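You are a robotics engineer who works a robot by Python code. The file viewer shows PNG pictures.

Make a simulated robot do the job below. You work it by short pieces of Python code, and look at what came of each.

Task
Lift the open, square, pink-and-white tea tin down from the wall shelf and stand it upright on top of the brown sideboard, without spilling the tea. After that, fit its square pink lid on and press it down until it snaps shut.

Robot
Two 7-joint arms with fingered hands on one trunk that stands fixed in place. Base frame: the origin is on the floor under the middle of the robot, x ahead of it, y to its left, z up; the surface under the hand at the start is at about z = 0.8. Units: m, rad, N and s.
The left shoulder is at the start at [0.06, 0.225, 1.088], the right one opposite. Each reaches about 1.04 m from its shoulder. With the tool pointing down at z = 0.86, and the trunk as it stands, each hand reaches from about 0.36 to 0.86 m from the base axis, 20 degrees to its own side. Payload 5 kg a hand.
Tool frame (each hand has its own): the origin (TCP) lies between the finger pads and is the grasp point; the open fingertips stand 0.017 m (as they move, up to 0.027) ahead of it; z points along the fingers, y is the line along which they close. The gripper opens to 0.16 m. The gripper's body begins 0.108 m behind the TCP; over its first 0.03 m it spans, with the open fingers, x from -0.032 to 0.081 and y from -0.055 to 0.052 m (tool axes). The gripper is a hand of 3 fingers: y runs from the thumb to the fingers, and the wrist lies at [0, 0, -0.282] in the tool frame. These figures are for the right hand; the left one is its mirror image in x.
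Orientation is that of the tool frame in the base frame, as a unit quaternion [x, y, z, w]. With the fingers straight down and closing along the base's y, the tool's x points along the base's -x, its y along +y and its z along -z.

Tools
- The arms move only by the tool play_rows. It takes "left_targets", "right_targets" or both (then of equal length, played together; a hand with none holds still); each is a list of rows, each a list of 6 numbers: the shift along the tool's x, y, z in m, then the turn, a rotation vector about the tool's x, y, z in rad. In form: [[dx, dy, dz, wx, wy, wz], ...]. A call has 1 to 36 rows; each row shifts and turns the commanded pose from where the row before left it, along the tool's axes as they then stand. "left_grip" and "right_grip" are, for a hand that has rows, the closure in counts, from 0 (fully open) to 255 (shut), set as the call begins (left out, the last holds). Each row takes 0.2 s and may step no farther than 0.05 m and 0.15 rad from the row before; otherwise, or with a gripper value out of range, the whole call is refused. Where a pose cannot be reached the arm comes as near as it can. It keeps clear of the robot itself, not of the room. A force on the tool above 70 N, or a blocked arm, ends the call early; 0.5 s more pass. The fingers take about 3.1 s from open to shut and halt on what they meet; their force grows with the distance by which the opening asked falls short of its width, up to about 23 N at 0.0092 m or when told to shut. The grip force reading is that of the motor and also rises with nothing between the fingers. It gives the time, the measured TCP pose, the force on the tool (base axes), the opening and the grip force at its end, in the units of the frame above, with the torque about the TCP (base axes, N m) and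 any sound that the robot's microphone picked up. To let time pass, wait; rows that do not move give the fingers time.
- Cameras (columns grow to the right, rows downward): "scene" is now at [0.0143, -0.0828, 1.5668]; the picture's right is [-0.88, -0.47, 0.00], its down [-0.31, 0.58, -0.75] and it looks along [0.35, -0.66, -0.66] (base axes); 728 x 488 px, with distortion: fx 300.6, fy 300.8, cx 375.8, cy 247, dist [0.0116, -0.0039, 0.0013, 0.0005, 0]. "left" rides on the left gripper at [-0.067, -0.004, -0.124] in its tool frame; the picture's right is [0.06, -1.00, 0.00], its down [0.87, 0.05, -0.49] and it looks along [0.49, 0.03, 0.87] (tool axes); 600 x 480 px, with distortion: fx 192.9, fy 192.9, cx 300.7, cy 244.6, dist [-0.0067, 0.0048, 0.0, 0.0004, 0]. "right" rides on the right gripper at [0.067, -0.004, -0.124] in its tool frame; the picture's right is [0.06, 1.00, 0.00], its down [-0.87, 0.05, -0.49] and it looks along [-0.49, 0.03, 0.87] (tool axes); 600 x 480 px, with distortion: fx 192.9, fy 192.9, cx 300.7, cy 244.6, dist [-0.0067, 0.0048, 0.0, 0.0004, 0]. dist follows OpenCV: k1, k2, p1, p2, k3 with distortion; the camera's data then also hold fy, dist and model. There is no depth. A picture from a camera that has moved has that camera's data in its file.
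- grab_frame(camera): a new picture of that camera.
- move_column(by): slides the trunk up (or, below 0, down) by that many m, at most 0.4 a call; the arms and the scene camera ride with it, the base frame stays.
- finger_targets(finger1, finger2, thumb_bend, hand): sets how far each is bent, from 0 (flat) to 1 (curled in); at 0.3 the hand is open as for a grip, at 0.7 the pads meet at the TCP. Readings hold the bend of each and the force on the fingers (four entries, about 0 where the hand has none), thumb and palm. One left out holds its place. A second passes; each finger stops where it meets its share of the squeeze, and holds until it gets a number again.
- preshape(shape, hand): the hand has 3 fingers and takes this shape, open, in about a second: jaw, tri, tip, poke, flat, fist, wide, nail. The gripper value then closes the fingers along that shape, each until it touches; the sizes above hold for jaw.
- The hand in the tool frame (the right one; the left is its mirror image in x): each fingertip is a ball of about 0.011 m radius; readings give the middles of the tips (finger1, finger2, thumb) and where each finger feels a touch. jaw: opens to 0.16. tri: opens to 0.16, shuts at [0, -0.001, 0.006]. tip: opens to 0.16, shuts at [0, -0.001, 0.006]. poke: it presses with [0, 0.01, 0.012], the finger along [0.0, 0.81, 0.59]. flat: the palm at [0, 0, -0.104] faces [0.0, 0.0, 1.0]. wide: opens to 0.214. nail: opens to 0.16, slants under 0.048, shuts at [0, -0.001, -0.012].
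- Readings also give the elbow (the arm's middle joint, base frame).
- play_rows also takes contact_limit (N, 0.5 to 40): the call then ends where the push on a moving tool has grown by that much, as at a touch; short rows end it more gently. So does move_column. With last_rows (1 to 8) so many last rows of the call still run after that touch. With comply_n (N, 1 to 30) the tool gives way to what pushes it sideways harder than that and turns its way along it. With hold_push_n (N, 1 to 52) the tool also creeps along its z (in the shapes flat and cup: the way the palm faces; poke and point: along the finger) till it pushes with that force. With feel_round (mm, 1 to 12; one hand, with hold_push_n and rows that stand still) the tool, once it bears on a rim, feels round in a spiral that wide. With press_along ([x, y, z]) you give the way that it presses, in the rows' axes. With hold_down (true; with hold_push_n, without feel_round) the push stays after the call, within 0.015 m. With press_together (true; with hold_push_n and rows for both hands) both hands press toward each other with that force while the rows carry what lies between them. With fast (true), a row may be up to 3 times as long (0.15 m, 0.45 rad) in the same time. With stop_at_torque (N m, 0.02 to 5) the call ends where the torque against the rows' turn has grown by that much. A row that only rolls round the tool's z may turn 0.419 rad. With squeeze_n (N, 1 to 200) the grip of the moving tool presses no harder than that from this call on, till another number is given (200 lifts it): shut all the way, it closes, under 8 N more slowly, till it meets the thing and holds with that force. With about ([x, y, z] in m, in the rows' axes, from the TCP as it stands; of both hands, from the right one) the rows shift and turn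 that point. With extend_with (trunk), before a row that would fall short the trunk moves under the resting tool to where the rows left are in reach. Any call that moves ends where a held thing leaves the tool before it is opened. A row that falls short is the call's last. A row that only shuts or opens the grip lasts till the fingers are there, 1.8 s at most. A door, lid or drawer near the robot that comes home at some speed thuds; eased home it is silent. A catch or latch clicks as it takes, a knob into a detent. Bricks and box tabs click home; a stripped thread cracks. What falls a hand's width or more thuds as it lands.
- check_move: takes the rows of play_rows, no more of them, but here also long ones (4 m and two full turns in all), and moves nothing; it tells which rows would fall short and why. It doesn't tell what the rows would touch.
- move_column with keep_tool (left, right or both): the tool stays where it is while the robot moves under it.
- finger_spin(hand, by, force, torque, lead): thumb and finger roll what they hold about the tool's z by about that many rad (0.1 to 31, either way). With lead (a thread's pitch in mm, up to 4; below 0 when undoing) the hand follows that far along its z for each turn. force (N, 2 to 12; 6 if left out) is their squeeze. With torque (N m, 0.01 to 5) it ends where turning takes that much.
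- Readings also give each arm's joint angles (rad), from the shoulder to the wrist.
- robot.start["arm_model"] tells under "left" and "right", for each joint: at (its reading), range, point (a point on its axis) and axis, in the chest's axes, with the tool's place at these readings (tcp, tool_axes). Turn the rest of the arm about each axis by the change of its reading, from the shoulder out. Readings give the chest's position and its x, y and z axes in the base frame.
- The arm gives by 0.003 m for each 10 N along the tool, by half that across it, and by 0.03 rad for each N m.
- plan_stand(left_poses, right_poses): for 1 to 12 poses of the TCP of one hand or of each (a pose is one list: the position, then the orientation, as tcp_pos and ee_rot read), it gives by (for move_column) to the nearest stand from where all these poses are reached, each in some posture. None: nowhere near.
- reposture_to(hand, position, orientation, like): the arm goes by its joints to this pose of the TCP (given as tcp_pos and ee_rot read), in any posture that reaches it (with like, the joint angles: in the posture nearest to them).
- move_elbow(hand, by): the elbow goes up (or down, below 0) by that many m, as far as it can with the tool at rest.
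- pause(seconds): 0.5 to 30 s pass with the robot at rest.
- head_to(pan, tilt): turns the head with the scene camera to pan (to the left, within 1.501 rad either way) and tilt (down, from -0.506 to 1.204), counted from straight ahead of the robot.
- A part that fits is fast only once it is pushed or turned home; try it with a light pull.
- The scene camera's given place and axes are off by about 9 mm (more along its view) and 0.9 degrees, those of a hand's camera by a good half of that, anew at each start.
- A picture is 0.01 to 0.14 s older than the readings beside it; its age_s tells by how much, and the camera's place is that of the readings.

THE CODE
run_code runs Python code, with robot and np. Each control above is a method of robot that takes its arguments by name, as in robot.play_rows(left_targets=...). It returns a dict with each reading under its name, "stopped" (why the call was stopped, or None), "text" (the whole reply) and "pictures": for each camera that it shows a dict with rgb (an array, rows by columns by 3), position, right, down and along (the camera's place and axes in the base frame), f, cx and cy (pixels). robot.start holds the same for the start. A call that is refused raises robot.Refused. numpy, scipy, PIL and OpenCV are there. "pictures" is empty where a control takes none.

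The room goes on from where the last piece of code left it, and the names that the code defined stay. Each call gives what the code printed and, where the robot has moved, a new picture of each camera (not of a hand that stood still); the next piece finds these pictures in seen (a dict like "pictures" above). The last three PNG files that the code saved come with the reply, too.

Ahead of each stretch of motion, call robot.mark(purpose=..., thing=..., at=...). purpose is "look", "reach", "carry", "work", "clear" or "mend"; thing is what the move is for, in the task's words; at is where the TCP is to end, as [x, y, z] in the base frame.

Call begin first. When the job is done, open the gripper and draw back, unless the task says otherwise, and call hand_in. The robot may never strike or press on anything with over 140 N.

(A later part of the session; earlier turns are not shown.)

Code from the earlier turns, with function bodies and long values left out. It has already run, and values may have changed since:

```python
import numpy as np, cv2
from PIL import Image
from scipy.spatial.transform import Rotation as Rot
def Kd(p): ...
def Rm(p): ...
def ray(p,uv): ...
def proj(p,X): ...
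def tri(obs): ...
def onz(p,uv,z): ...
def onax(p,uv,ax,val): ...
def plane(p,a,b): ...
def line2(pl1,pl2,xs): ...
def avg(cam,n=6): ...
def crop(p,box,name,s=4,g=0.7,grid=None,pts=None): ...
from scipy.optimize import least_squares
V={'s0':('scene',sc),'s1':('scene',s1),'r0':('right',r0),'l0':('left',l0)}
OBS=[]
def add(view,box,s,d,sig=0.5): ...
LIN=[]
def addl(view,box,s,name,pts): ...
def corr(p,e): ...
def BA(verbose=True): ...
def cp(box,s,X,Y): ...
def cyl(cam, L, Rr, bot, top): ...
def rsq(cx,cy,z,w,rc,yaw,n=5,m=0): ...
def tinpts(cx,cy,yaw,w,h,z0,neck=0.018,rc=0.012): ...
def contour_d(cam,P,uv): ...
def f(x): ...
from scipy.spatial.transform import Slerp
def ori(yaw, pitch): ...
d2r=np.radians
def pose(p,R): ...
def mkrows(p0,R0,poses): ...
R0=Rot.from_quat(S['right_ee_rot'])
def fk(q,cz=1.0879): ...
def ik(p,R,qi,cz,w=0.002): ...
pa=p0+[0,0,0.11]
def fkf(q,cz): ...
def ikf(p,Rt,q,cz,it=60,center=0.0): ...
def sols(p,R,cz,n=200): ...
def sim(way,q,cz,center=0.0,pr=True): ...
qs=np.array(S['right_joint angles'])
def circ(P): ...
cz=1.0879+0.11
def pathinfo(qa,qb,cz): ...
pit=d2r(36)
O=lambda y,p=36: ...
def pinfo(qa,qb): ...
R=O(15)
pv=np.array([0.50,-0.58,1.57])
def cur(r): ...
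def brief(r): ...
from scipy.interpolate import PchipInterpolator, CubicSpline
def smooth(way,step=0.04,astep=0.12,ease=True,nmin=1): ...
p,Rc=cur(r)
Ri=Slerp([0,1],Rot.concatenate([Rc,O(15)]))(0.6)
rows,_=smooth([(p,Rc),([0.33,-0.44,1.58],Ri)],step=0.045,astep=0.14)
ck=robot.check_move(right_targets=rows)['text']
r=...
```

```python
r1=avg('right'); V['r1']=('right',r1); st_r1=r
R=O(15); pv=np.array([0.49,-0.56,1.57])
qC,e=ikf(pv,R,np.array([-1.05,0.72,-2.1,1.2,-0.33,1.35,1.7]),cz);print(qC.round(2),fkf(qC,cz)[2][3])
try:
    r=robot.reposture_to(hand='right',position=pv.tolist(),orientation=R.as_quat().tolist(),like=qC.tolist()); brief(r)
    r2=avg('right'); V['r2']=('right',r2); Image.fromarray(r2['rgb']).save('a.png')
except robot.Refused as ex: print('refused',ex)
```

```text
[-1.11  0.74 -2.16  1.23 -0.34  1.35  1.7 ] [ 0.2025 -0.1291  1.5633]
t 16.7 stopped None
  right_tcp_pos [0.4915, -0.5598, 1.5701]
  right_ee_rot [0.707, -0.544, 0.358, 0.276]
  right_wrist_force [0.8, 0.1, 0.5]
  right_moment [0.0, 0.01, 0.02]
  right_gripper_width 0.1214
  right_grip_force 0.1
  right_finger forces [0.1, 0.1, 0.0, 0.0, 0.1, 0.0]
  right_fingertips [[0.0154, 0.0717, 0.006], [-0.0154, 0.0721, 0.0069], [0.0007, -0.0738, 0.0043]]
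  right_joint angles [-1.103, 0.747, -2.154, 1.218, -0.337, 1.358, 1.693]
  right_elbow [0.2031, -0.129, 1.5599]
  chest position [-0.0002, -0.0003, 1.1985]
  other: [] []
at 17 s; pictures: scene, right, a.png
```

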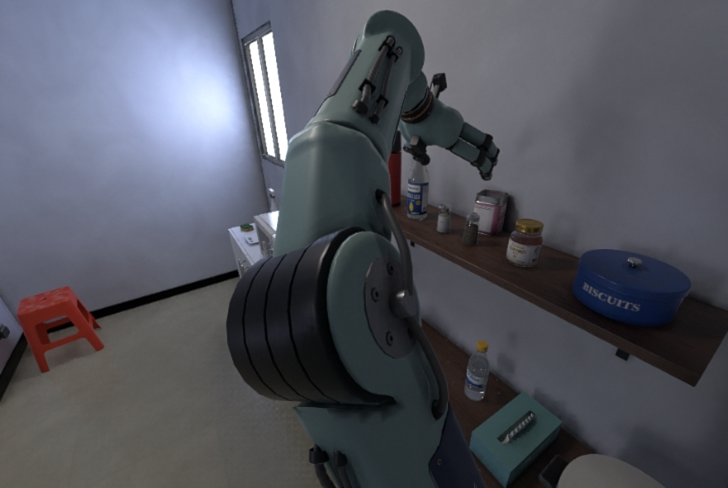

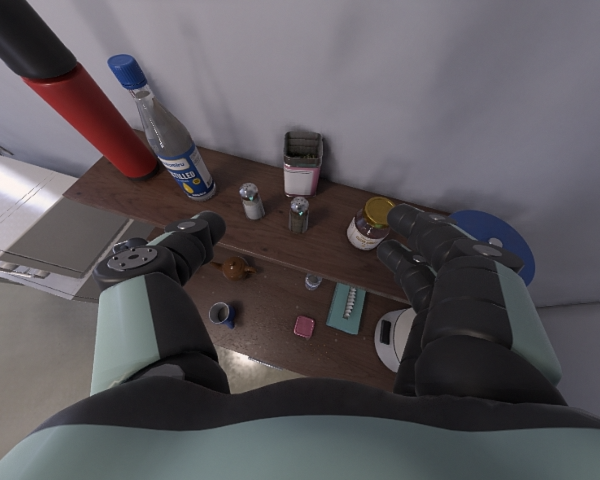

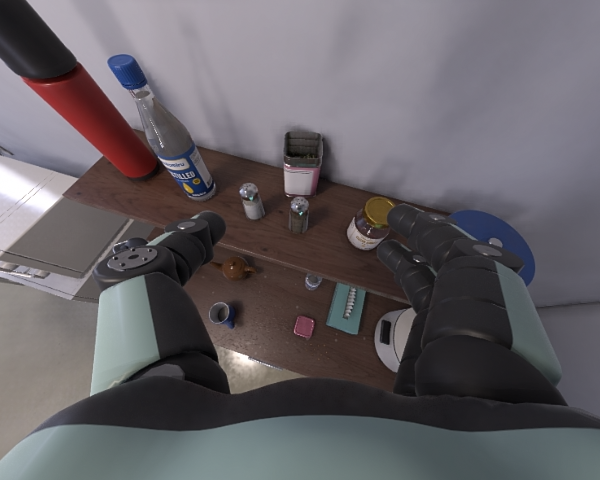

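```python
s2=avg('scene'); V['s2']=('scene',s2); r2=avg('right'); V['r2']=('right',r2)
crop(r2,(230,120,340,240),'a.png',9,grid=10)
crop(r1,(105,85,275,220),'b.png',7,grid=10)
crop(r2,(195,245,395,375),'c.png',6,grid=10)
```

```text
at 17 s; pictures: a.png, b.png, c.png
```

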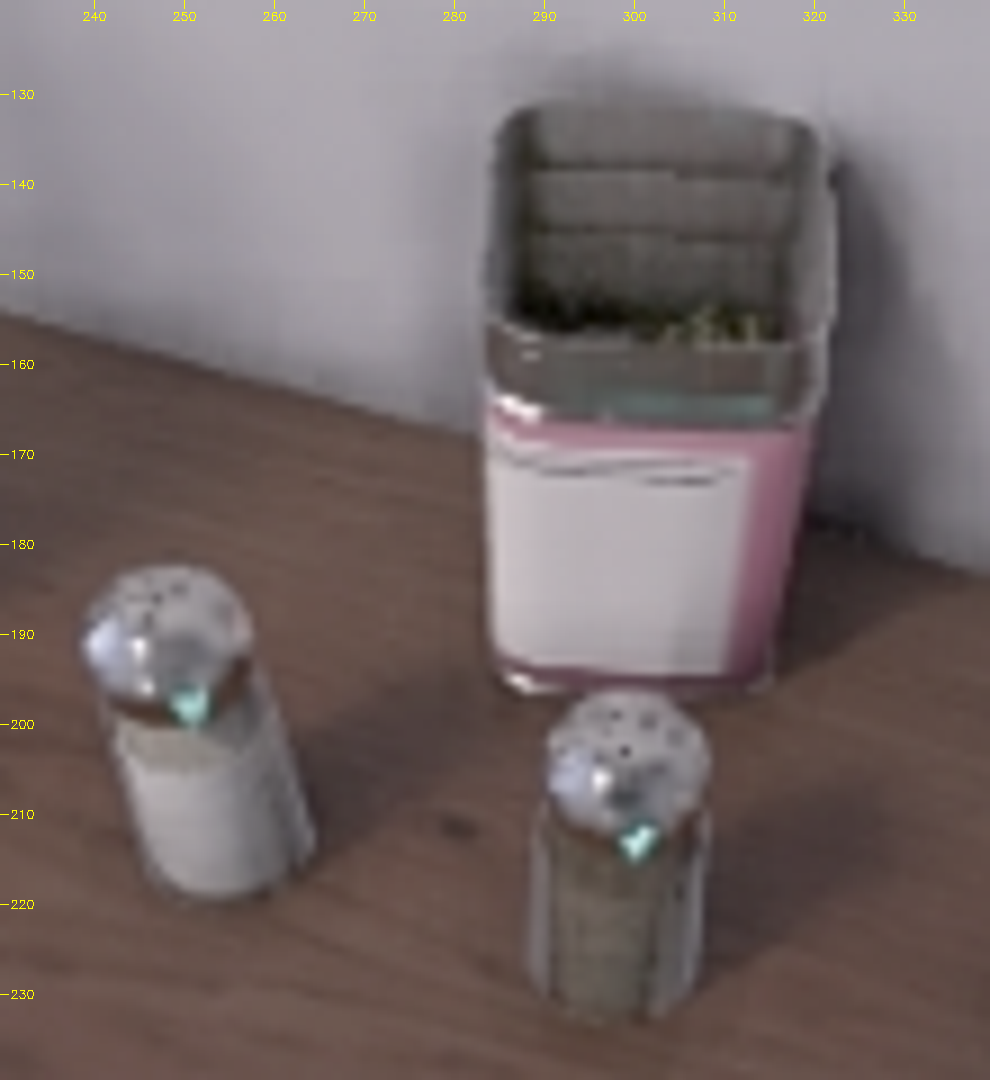

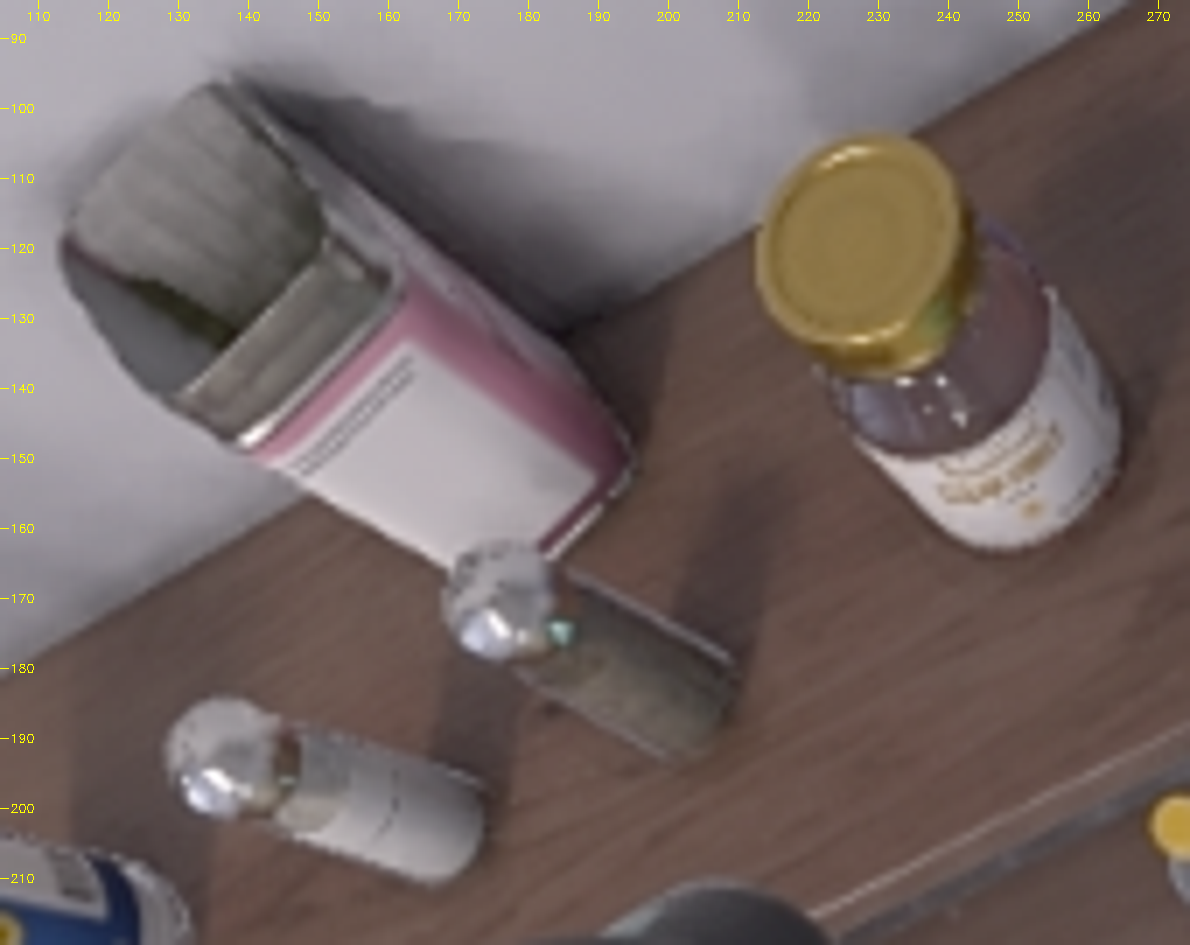

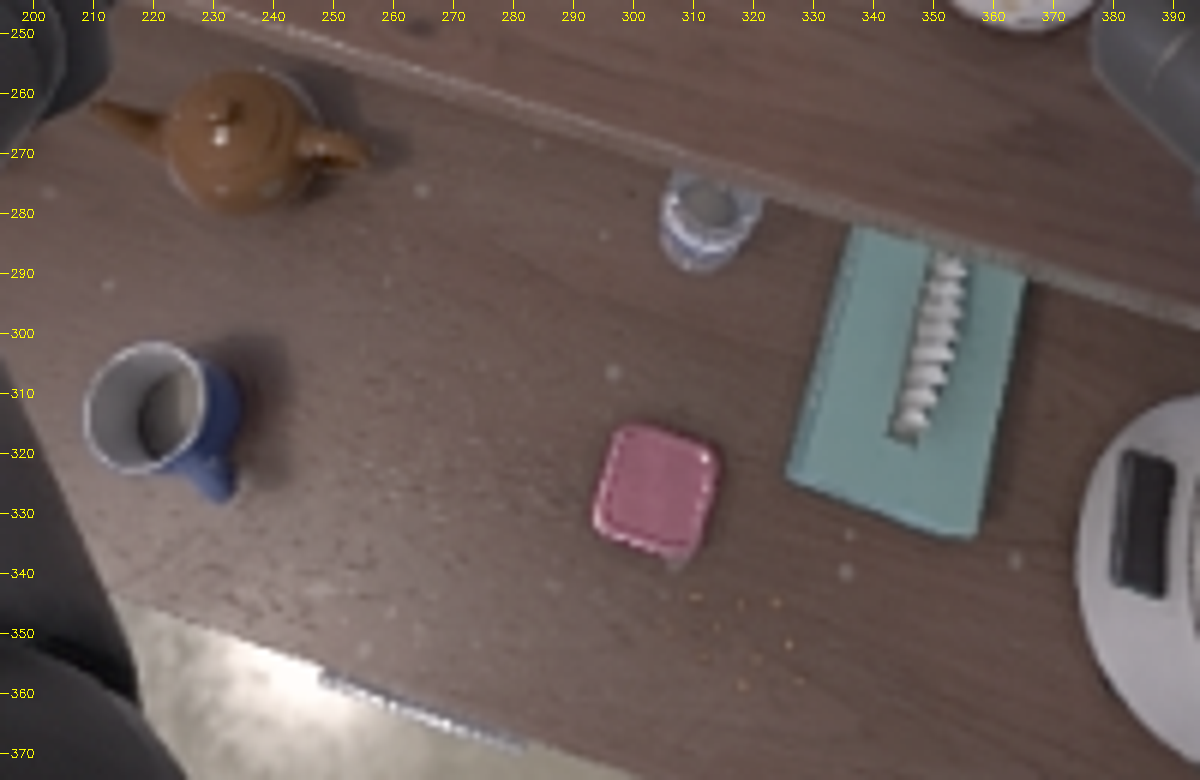

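```python
crop(r1,(205,170,365,320),'a.png',7,grid=10)
crop(s2,(425,175,555,275),'b.png',8,grid=10)
crop(r2,(50,120,460,310),'c.png',3,grid=20)
```

```text
at 17 s; pictures: a.png, b.png, c.png
```

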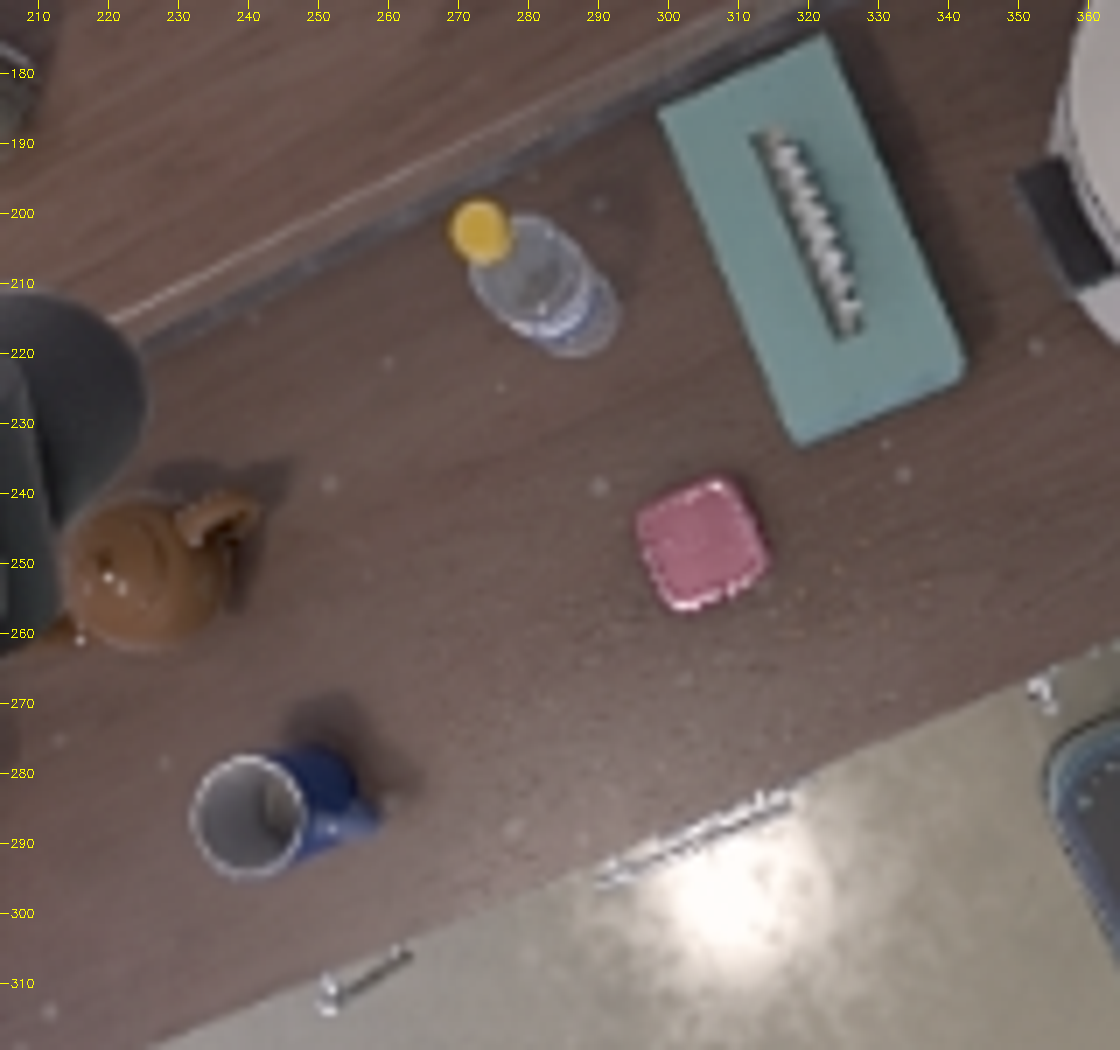

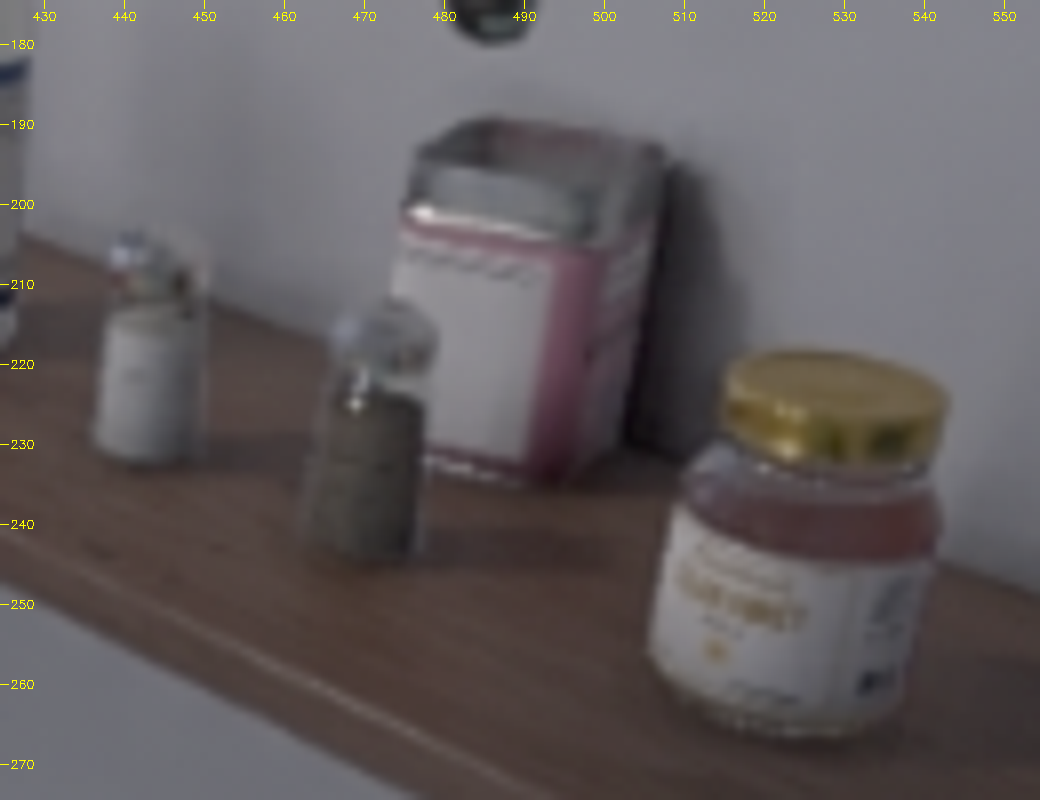

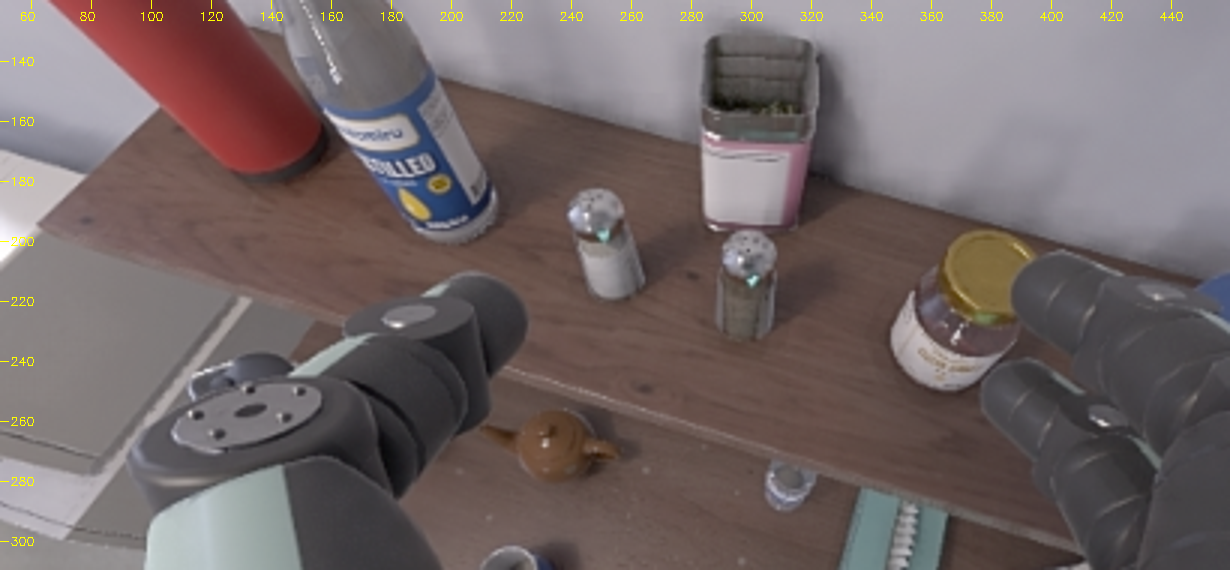

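```python
add('r2',(195,245),6,dict(TA=(613,372),TB=(364,649),TE=(421,190),TF=(846,572),TI=(1016,560),TJ=(850,535),TK=(604,234),lid=(657,490),mug=(146,407),tis1=(805,480),tis2=(975,538),spout=(94,106)))
add('r1',(205,170),7,dict(TA=(600,486),TB=(514,828),TE=(330,484),TF=(904,474),TI=(1036,346),TJ=(886,443),TK=(501,387),TG=(50,1012),lid=(702,544),mug=(248,817),tis1=(797,447),tis2=(965,362)))
add('s1',(275,230),4,dict(TJ=(840,858),TK=(725,513)))
OBS[:]=[o for o in OBS if not (o[0]=='r2' and o[1]=='tis1')]
add('r2',(230,120),9,dict(Sk=(455,827),pep=(629,765),salt=(168,642)))
add('r1',(105,85),7,dict(Sk=(549,708),pep=(502,600),salt=(224,757),hon=(860,240)))
add('s2',(425,175),8,dict(pep=(384,340),hon=(835,380)))
add('s1',(430,135),8,dict(pep=(387,322),hon=(882,316)))
add('r2',(50,120),3,dict(Sc=(37,229),hon=(993,272)))
add('s1',(335,85),4,dict(Sc=(45,360)))
addl('r2',(230,120),9,'shb',[(5,312),(470,440),(985,575)])
addl('r1',(105,85),7,'shb',[(5,678),(290,505),(750,232),(1120,8)])
addl('r1',(105,85),7,'shf',[(815,915),(1185,728)])
addl('r2',(195,245),6,'shf',[(200,5),(500,100)])
addl('s2',(425,175),8,'shf',[(5,535),(520,787)]);addl('s2',(425,175),8,'shb',[(215,300),(1030,593)])
LIN[:]=[l for l in LIN if not (l[0]=='s1' and l[1]=='shb' and l[2][0]<385)]
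E,X,C,G=BA()
zS=G[1];zT=G[0]
B2=(230,120);B1=(105,85);B3=(425,175)
TO={'r2':dict(top=[cp(B2,9,*q) for q in [(540,103),(640,105),(740,112),(805,124),(497,150),(490,230),(490,305),(545,335),(660,340),(780,343),(812,332)]],sh=[cp(B2,9,*q) for q in [(560,421),(680,426),(770,427)]],bt=[cp(B2,9,*q) for q in [(530,695),(730,696),(497,672),(775,680)]]),
'r1':dict(top=[cp(B1,7,*q) for q in [(210,83),(130,146),(65,230),(85,305),(135,375),(178,398),(250,332),(322,255),(295,175),(255,115)]],sh=[cp(B1,7,*q) for q in [(255,447),(320,382),(395,300)]],bt=[cp(B1,7,*q) for q in [(560,556),(620,490),(637,452)]]),
's2':dict(top=[cp(B3,8,*q) for q in [(490,118),(580,125),(660,143),(415,155),(500,173),(590,183)]],sh=[cp(B3,8,*q) for q in [(420,222),(520,238),(600,247)]],bt=[cp(B3,8,*q) for q in [(440,472),(520,487),(565,484)]])}
def f(x):
    cx,cy,yaw,w,h,nk,wn,rc=x; r=[]
    for k,o in TO.items():
        cam=C[k]
        r+=[contour_d(cam,rsq(cx,cy,zS+h,wn,rc,yaw),np.array(u)) for u in o['top']]
        r+=[contour_d(cam,rsq(cx,cy,zS+h-nk,w,rc,yaw),np.array(u)) for u in o['sh']]
        r+=[contour_d(cam,rsq(cx,cy,zS,w,rc,yaw),np.array(u)) for u in o['bt']]
    return np.r_[r,(w-wn-0.003)/0.002]
s=least_squares(f,[0.556,-0.8,0.25,0.076,0.11,0.02,0.073,0.012],x_scale=[.01,.01,.1,.01,.01,.01,.01,.01],loss='soft_l1');print(s.x,np.degrees(s.x[2]),s.fun.round(1))
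tin=s.x
def tp(x,z0):
    cx,cy,yaw,w,h,nk,wn,rc=x
    return np.vstack([rsq(cx,cy,z0,w,rc,yaw,5,6),rsq(cx,cy,z0+h-nk,w,rc,yaw,5,6),rsq(cx,cy,z0+h,wn,rc,yaw,5,6)])
crop(r2,(265,120,340,210),'a.png',10,pts=proj(C['r2'],tp(tin,zS)))
crop(r1,(105,85,215,180),'b.png',9,pts=proj(C['r1'],tp(tin,zS)))
```

```text
cost 94.20371452288221 zT,zS,ysf,ysb,yf,yb,yaw [ 0.7951  1.3258 -0.6112 -0.8498 -0.3599 -0.8389 -0.0004] [0.0042 0.0027 0.0017 0.0023 0.0018 0.0031 0.0028]
{'scene': array([ 0.0015,  0.0136,  0.0118, -0.0053, -0.0196,  0.0079]), 'right': array([-0.0055,  0.0036, -0.0021, -0.001 ,  0.0013,  0.0045]), 'left': array([ 0.0006,  0.0013, -0.0038, -0.0003,  0.0077,  0.0054])}
[('r2', 'TB', array([-7.3, -9.1])), ('r1', 'tis1', array([-0.6, -1.6]))]
Sc [ 1.0503 -0.6104  1.3259] [0.0035 0.0022 0.0027]
Sk [ 0.582  -0.7254  1.3259] [0.0019 0.0021 0.0027]
TA [ 0.4845 -0.5992  0.7951] [0.002  0.0018 0.0042]
TB [ 0.6352 -0.4016  0.7953] [0.0024 0.0014 0.0042]
TC [ 0.5925 -0.3767  0.7951] [0.0023 0.0013 0.0042]
TD [ 0.7139 -0.4506  0.7951] [0.0028 0.0016 0.0042]
TE [ 0.6708 -0.6861  0.7951] [0.0025 0.0021 0.0042]
TF [ 0.288  -0.5189  0.795 ] [0.0016 0.0017 0.0042]
TG [ 1.0231 -0.4128  0.7951] [0.0038 0.0019 0.0042]
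TH [ 1.0972 -0.454   0.7951] [0.0044 0.0021 0.0042]
TI [ 0.1731 -0.5616  0.7951] [0.002  0.0023 0.0042]
TJ [ 0.2908 -0.5429  0.7951] [0.0016 0.0018 0.0042]
TK [ 0.5231 -0.6975  0.7951] [0.0022 0.0023 0.0042]
Tfbc [ 1.2986 -0.8362  0.7951] [0.0062 0.0043 0.0042]
Tffc [ 1.2963 -0.3625  0.7952] [0.0055 0.0022 0.0042]
Ttis [ 0.3433 -0.5653  0.7951] [0.0018 0.0021 0.0042]
hand [ 0.8489 -0.333   0.7339] [0.0063 0.002  0.007 ]
hon [ 0.3921 -0.72    1.4263] [0.0016 0.0023 0.0027]
lid [ 0.4318 -0.5312  0.8111] [0.0018 0.0017 0.0043]
mug [ 0.7698 -0.4795  0.8893] [0.003  0.0016 0.0043]
pep [ 0.5334 -0.7021  1.4027] [0.0018 0.0023 0.0028]
salt [ 0.6318 -0.6998  1.4056] [0.0031 0.0036 0.0043]
spout [ 0.8999 -0.6572  0.8791] [0.004  0.0026 0.0048]
tis1 [ 0.3446 -0.5629  0.8664] [0.0018 0.002  0.0042]
tis2 [ 0.2261 -0.5611  0.8678] [0.0017 0.0018 0.0041]
[ 0.5618 -0.8138  0.3028  0.0735  0.1133  0.0209  0.0707  0.0103] 17.34926074839808 [ 0.3  0.6  0.2  0.6 -0.5 -0.  -0.1 -0.2 -0.1 -0.2 -0.4 -0.1  0.  -0.2
  0.1 -0.3 -0.1  0.9 -0.7  0.4 -0.7 -0.2  0.   0.4  1.   1.1 -0.6  0.4
  0.1  0.2 -0.   0.2 -0.3 -0.2  0.   0.7  0.2  0.1 -0.2 -0.7  0.2 -0.1
 -0.3  0.1 -0.4 -1.  -0.1]
at 17 s; pictures: a.png, b.png
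```

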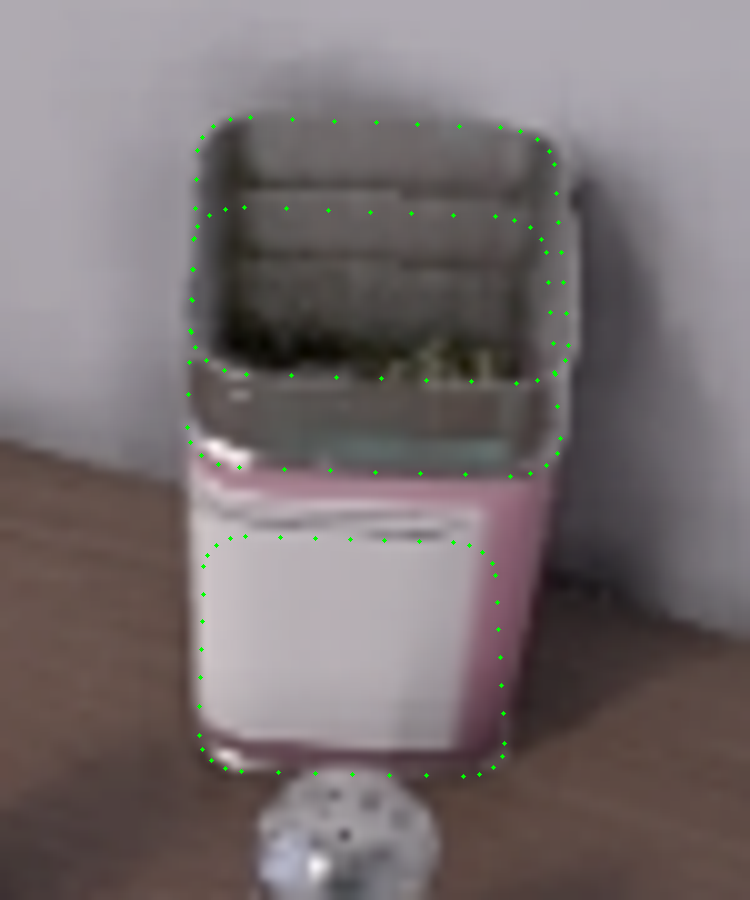

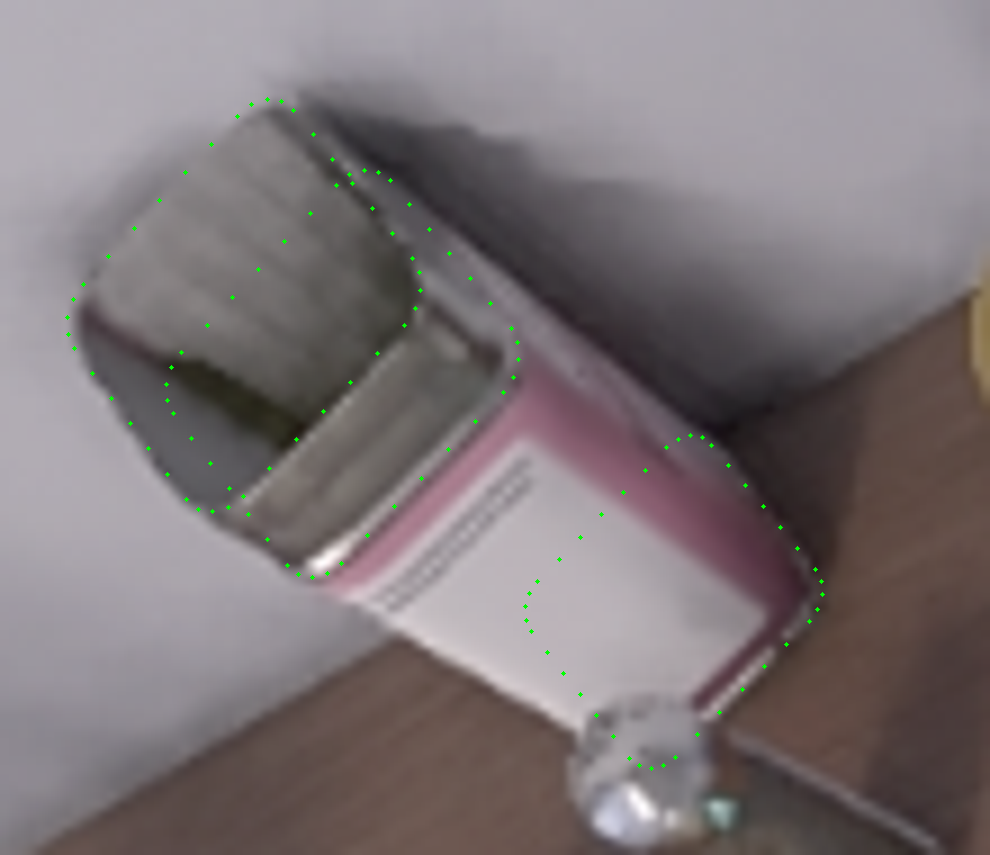

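```python
yw=17.3; Rg=O(yw,37); hd=np.array([np.sin(d2r(yw)),-np.cos(d2r(yw)),0])
pg=np.r_[tin[:2],1.400]-0.014*hd
pre=pg-0.05*hd+[0,0,0.05]
p,Rc=cur(r)
lift=pg-0.028*hd+[0,0,0.108]
full=[(pre,Rg),(pg,Rg),(lift,Rg),(np.array([0.53,-0.62,1.508]),Rg),(np.array([0.57,-0.50,1.45]),O(15,37)),(np.array([0.58,-0.49,1.3]),O(10,37)),(np.array([0.58,-0.5,1.1]),O(5,37)),(np.array([0.575,-0.53,0.87]),O(0,37))]
print(pg,pre,lift,robot.check_move(right_targets=mkrows(p,Rc,full))['text'])
robot.mark(purpose="reach",thing="tea tin",at=pg.tolist())
rows,_=smooth([(p,Rc),(pre,Rg)],step=0.035)
r=robot.play_rows(right_targets=rows,right_grip=82); brief(r)
r3=avg('right'); V['r3']=('right',r3); s3=avg('scene')
c3=corr(r3,E['right'])
crop(r3,(220,90,400,330),'a.png',5,pts=proj(c3,tp(tin,zS)),grid=10)
crop(s3,(425,150,555,275),'b.png',7)
```

```text
[ 0.5576 -0.8005  1.4   ] [ 0.5428 -0.7527  1.45  ] [ 0.5493 -0.7737  1.508 ] every row is in reach
right fingertips at the last pose, as now bent (base frame): [[0.503, -0.547, 0.878], [0.503, -0.529, 0.854], [0.648, -0.536, 0.867]]
t 19.0 stopped None
  right_tcp_pos [0.5437, -0.7523, 1.4497]
  right_ee_rot [0.721, -0.528, 0.361, 0.266]
  right_wrist_force [-0.9, -0.4, -0.2]
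  right_moment [0.03, -0.03, 0.0]
  right_gripper_width 0.107
  right_grip_force 0.1
  right_finger forces [0.0, 0.0, 0.0, 0.1, 0.0, 0.0]
  right_fingertips [[0.0146, 0.0644, 0.0061], [-0.0158, 0.0649, 0.0065], [0.0002, -0.0664, 0.0051]]
  right_joint angles [-0.562, 0.597, -1.733, 1.192, -0.145, 0.939, 1.733]
  right_elbow [0.2658, -0.2579, 1.5434]
  chest position [-0.0004, -0.0005, 1.1985]
  other: ["right joints allow a turn about the tool's z of: [2.094, -5.236]"] []
at 19 s; pictures: scene, right, a.png, b.png
```

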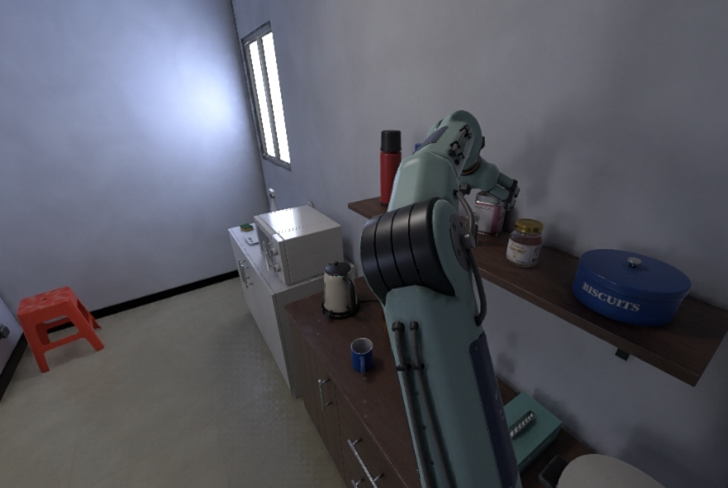

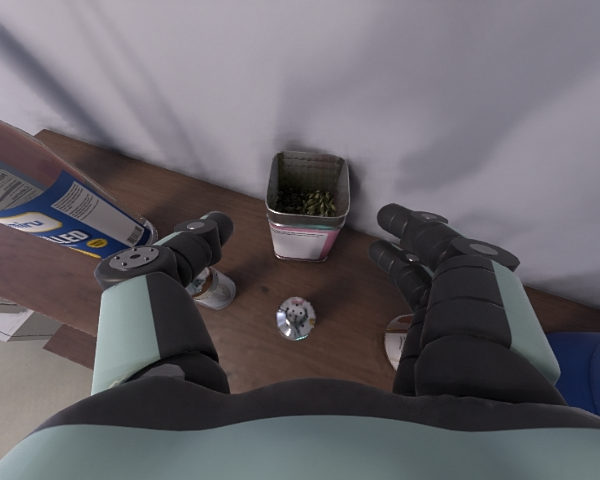

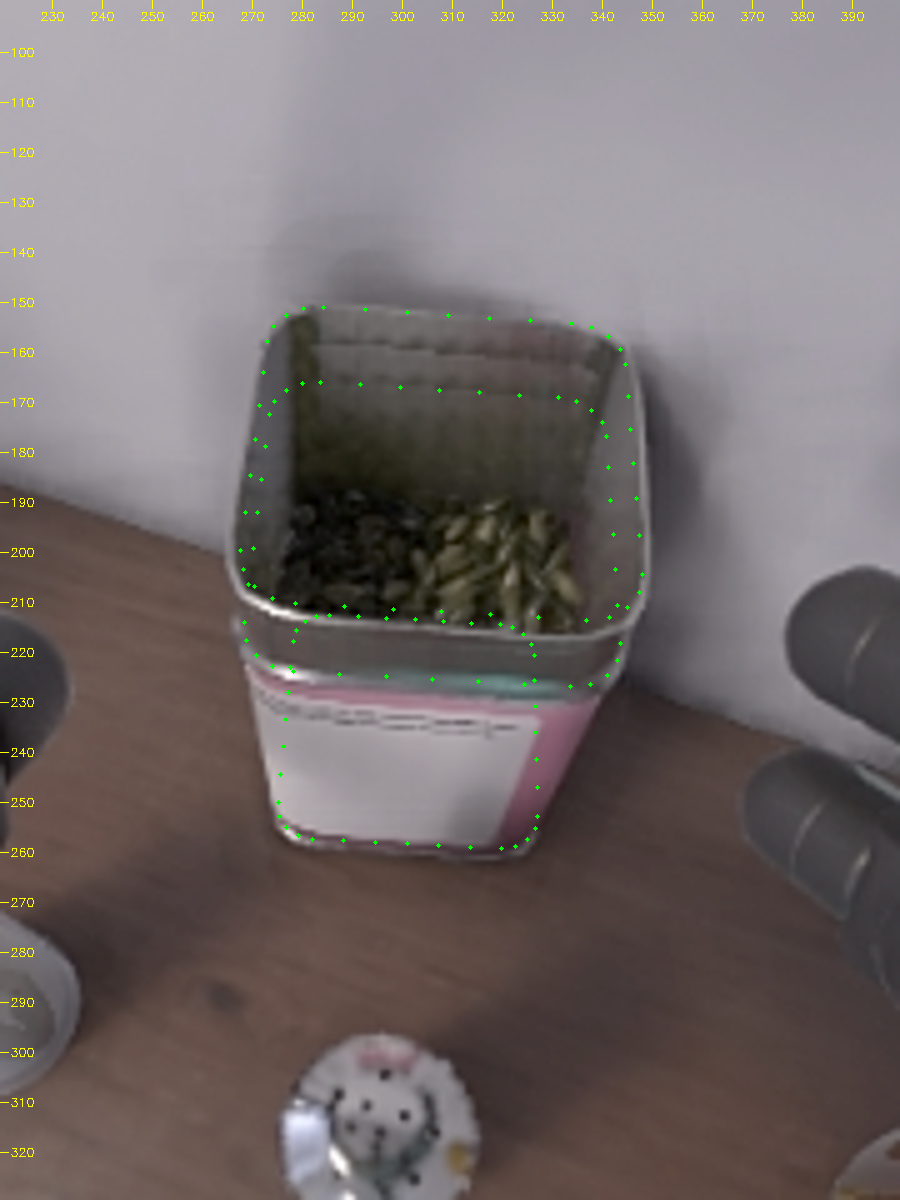

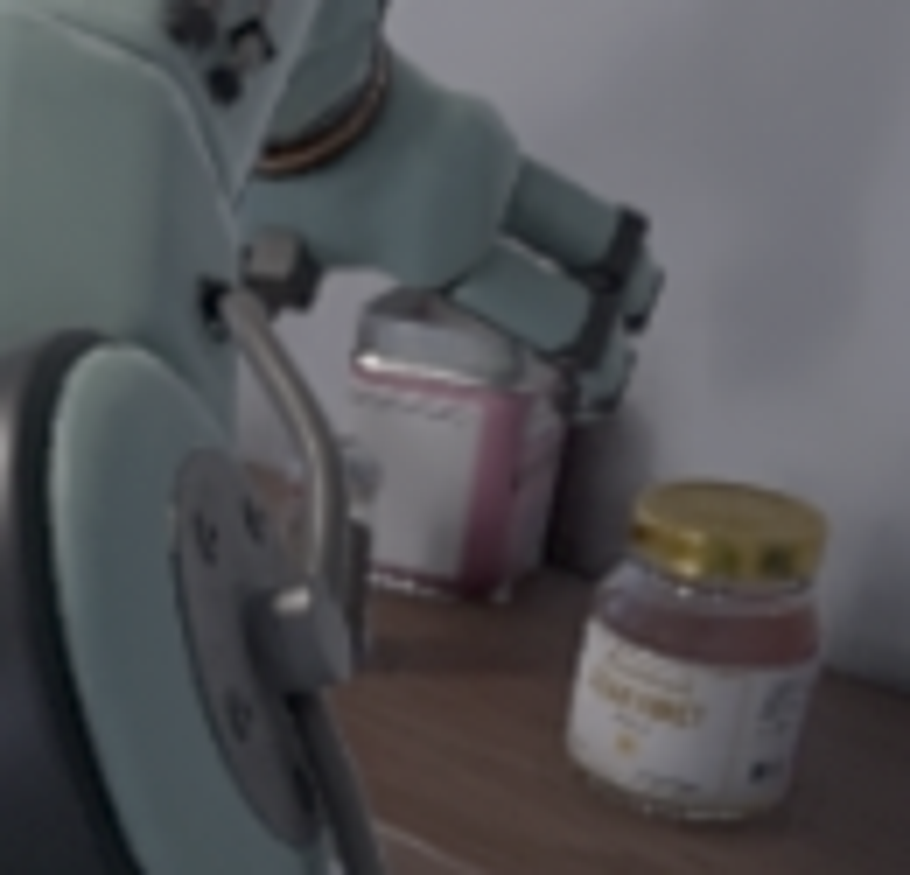

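```python
st_r3=r
def sph(cam,c,rad,n=40):
    v=c-cam['position'];d=np.linalg.norm(v);v/=d;a=np.cross(v,[0,0,1.]);a/=np.linalg.norm(a);b=np.cross(v,a)
    k=np.sqrt(1-(rad/d)**2)
    return proj(cam,np.array([c-v*rad*rad/d+rad*k*(np.cos(t)*a+np.sin(t)*b) for t in np.linspace(0,2*np.pi,n)]))
p,Rc=cur(r)
tips=[p+Rc.apply(t) for t in r['right_fingertips']]
pts=np.vstack([sph(c3,t,0.011) for t in tips]+[sph(c3,X['pep'],0.016)])
crop(r3,(180,180,440,350),'a.png',4,pts=pts,grid=20)
for n in ('pep','salt','hon'): print(n,Rg.inv().apply(X[n]-pg))
B4=(220,90)
TO['r3']=dict(top=[cp(B4,5,*q) for q in [(310,305),(450,311),(570,322),(625,345),(643,440),(651,560),(635,618),(580,637),(450,629),(320,618),(250,596),(229,560),(245,450),(268,340)]],sh=[cp(B4,5,*q) for q in [(330,683),(450,691),(560,698)]],bt=[cp(B4,5,*q) for q in [(330,851),(420,856),(500,858),(275,820)]])
add('r3',B4,5,dict(Sk=(224,996)))
OBS.append(('r3','pep',(295.7,318.0),1.0))
addl('r3',B4,5,'shb',[(5,485),(220,552),(640,683),(780,738)])
OBS[:]=[o for o in OBS if not (o[0]=='r2' and o[1]=='TB')]
E,X,C,G=BA(False); zS=G[1];zT=G[0];print(E,G,X['pep'])
s=least_squares(f,tin,x_scale=[.01,.01,.1,.01,.01,.01,.01,.01],loss='soft_l1');print(s.x,np.degrees(s.x[2]),s.fun.round(1))
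```

```text
pep [-0.0587 -0.0061 -0.0824]
salt [-0.0401 -0.1007 -0.0625]
hon [-0.0549  0.1341 -0.1165]
{'scene': array([ 0.0003,  0.0122,  0.0122, -0.0066, -0.0191,  0.0076]), 'right': array([-0.0054,  0.0042, -0.0009, -0.0008,  0.0003,  0.0035]), 'left': array([ 0.0003,  0.001 , -0.0055,  0.0004,  0.0066,  0.005 ])} [ 0.7939  1.3265 -0.6109 -0.8489 -0.3606 -0.84    0.0005] [ 0.5322 -0.6988  1.4046]
[ 0.5606 -0.8103  0.2854  0.0737  0.1141  0.0207  0.0724  0.0125] 16.3535121440294 [-0.   0.2 -0.   0.1 -0.6 -0.4 -0.6 -0.6 -0.6 -0.8 -1.  -0.2 -0.3 -0.5
 -0.4 -1.2 -0.1  0.6 -1.2 -0.1 -1.3 -0.6 -0.7  0.3  0.7  0.6 -1.1 -0.4
  0.5  0.1 -0.1 -0.4 -1.2 -0.4 -0.1  0.6  0.1 -0.1 -0.2 -0.8  0.3 -0.
 -0.1 -0.3 -0.9 -1.1  0.2  0.6  0.3  0.5  0.2  0.3  0.2  0.3  0.6  0.3
  0.1  0.6  0.3 -0.5  0.2  0.1 -0.   0.3  0.1 -0.3  0.5 -0.8]
at 19 s; pictures: a.png
```

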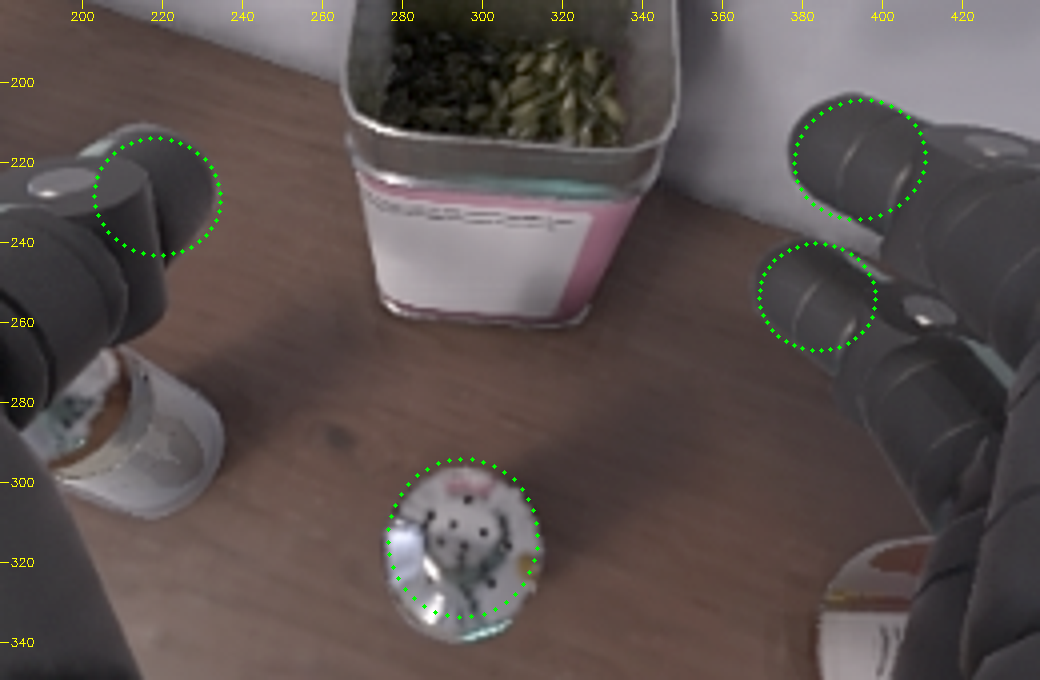

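```python
tin=s.x; yw=16.6; Rg=O(yw,37); hd=np.array([np.sin(d2r(yw)),-np.cos(d2r(yw)),0]); lat=np.array([-hd[1],hd[0],0])
pg=np.r_[tin[:2],1.4005]-0.012*hd-0.0005*lat
p,Rc=cur(r)
rows,_=smooth([(p,Rc),(pg,Rg)],step=0.02)
robot.mark(purpose="reach",thing="tea tin",at=pg.tolist())
r=robot.play_rows(right_targets=rows,contact_limit=5); brief(r)
if r['stopped'] is None:
    r4=avg('right',3); st_r4=r; Image.fromarray(r4['rgb']).save('a.png')
    r=robot.play_rows(right_targets=[[0]*6],right_grip=255,squeeze_n=16); brief(r)
```

```text
t 22.2 stopped None
  right_tcp_pos [0.5562, -0.801, 1.4029]
  right_ee_rot [0.718, -0.534, 0.359, 0.265]
  right_wrist_force [-0.5, -0.5, 0.5]
  right_moment [0.01, 0.0, 0.0]
  right_gripper_width 0.107
  right_grip_force 0.0
  right_finger forces [0.0, 0.0, 0.1, 0.0, 0.0, 0.1]
  right_fingertips [[0.0146, 0.0644, 0.0061], [-0.0158, 0.0649, 0.0065], [0.0002, -0.0664, 0.0051]]
  right_joint angles [-0.36, 0.616, -1.587, 1.164, -0.065, 0.846, 1.745]
  right_elbow [0.2878, -0.2939, 1.5206]
  chest position [-0.0003, -0.0007, 1.1985]
  other: ["right joints allow a turn about the tool's z of: [1.92, -5.236]"] []
t 24.4 stopped None
  right_tcp_pos [0.5563, -0.8011, 1.4024]
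  right_ee_rot [0.718, -0.535, 0.359, 0.264]
  right_wrist_force [-0.2, -0.1, 0.0]
  right_moment [-0.01, 0.04, -0.01]
  right_gripper_width 0.0686
  right_grip_force 16.4
  right_finger forces [6.7, 7.7, 0.1, 0.1, 14.1, 0.0]
  right_fingertips [[0.0152, 0.0432, 0.0054], [-0.0154, 0.0426, 0.0064], [-0.0006, -0.0468, 0.0042]]
  right_joint angles [-0.358, 0.616, -1.585, 1.166, -0.065, 0.846, 1.745]
  right_elbow [0.2878, -0.2939, 1.5206]
  chest position [-0.0003, -0.0006, 1.1985]
  other: ["right joints allow a turn about the tool's z of: [1.92, -5.236]"] ['right_touch: [[0.0152, 0.0356, 0.0064], [-0.0143, 0.0348, 0.0061], [-0.0002, -0.038, 0.0045]]']
at 24 s; pictures: scene, right, a.png
```

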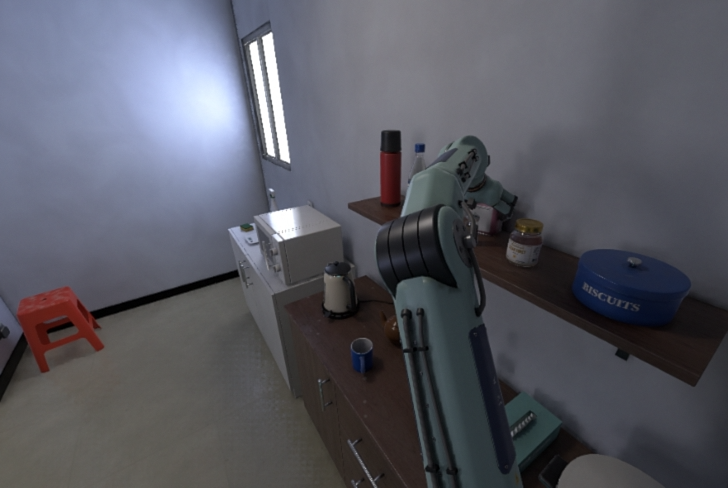

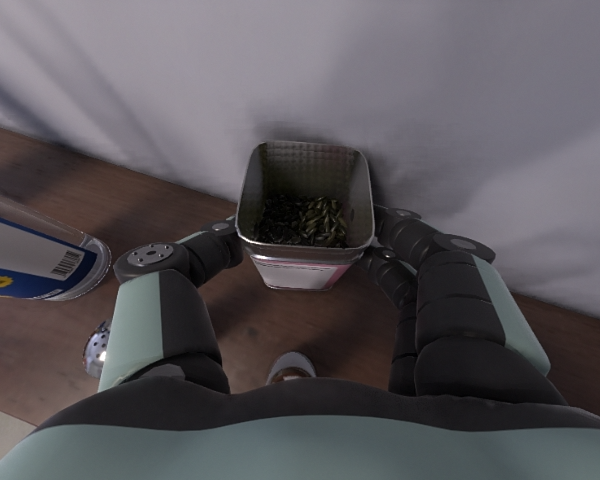

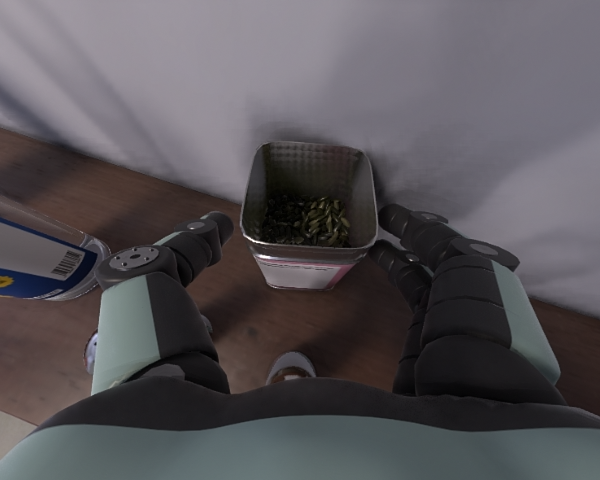

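```python
r5=avg('right',3); st_r5=r
p,Rc=cur(r); pgm,Rgm=p.copy(),Rc
lift=p-0.028*hd+[0,0,0.110]
robot.mark(purpose="carry",thing="tea tin",at=[0.575,-0.53,0.87])
rows,_=smooth([(p,Rc),(p-0.005*hd+[0,0,0.018],Rc),(lift,Rc)],step=0.018)
r=robot.play_rows(right_targets=rows); brief(r)
r6=avg('right',3); st_r6=r
a=np.hstack([r5['rgb'][110:400,190:420],r6['rgb'][110:400,190:420]]);crop(a,(0,0,460,290),'a.png',2)
s4=avg('scene',3);crop(s4,(425,110,555,275),'b.png',5)
```

```text
t 26.5 stopped None
  right_tcp_pos [0.5495, -0.7724, 1.5106]
  right_ee_rot [0.718, -0.534, 0.359, 0.264]
  right_wrist_force [-0.4, -0.1, -2.3]
  right_moment [0.01, 0.01, 0.03]
  right_gripper_width 0.0685
  right_grip_force 15.5
  right_finger forces [7.0, 7.9, 0.1, 0.0, 14.8, 0.0]
  right_fingertips [[0.0152, 0.0432, 0.0054], [-0.0154, 0.0426, 0.0064], [-0.0006, -0.0468, 0.0042]]
  right_joint angles [-0.323, 0.574, -1.611, 0.829, -0.173, 1.234, 1.602]
  right_elbow [0.2791, -0.311, 1.5263]
  chest position [-0.0003, -0.0006, 1.1985]
  other: ["right joints allow a turn about the tool's z of: [1.92, -4.887]"] ['right_touch: [[0.015, 0.0351, 0.006], [-0.0152, 0.0353, 0.006], [-0.0001, -0.0377, 0.0052]]']
at 27 s; pictures: scene, right, a.png, b.png
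```

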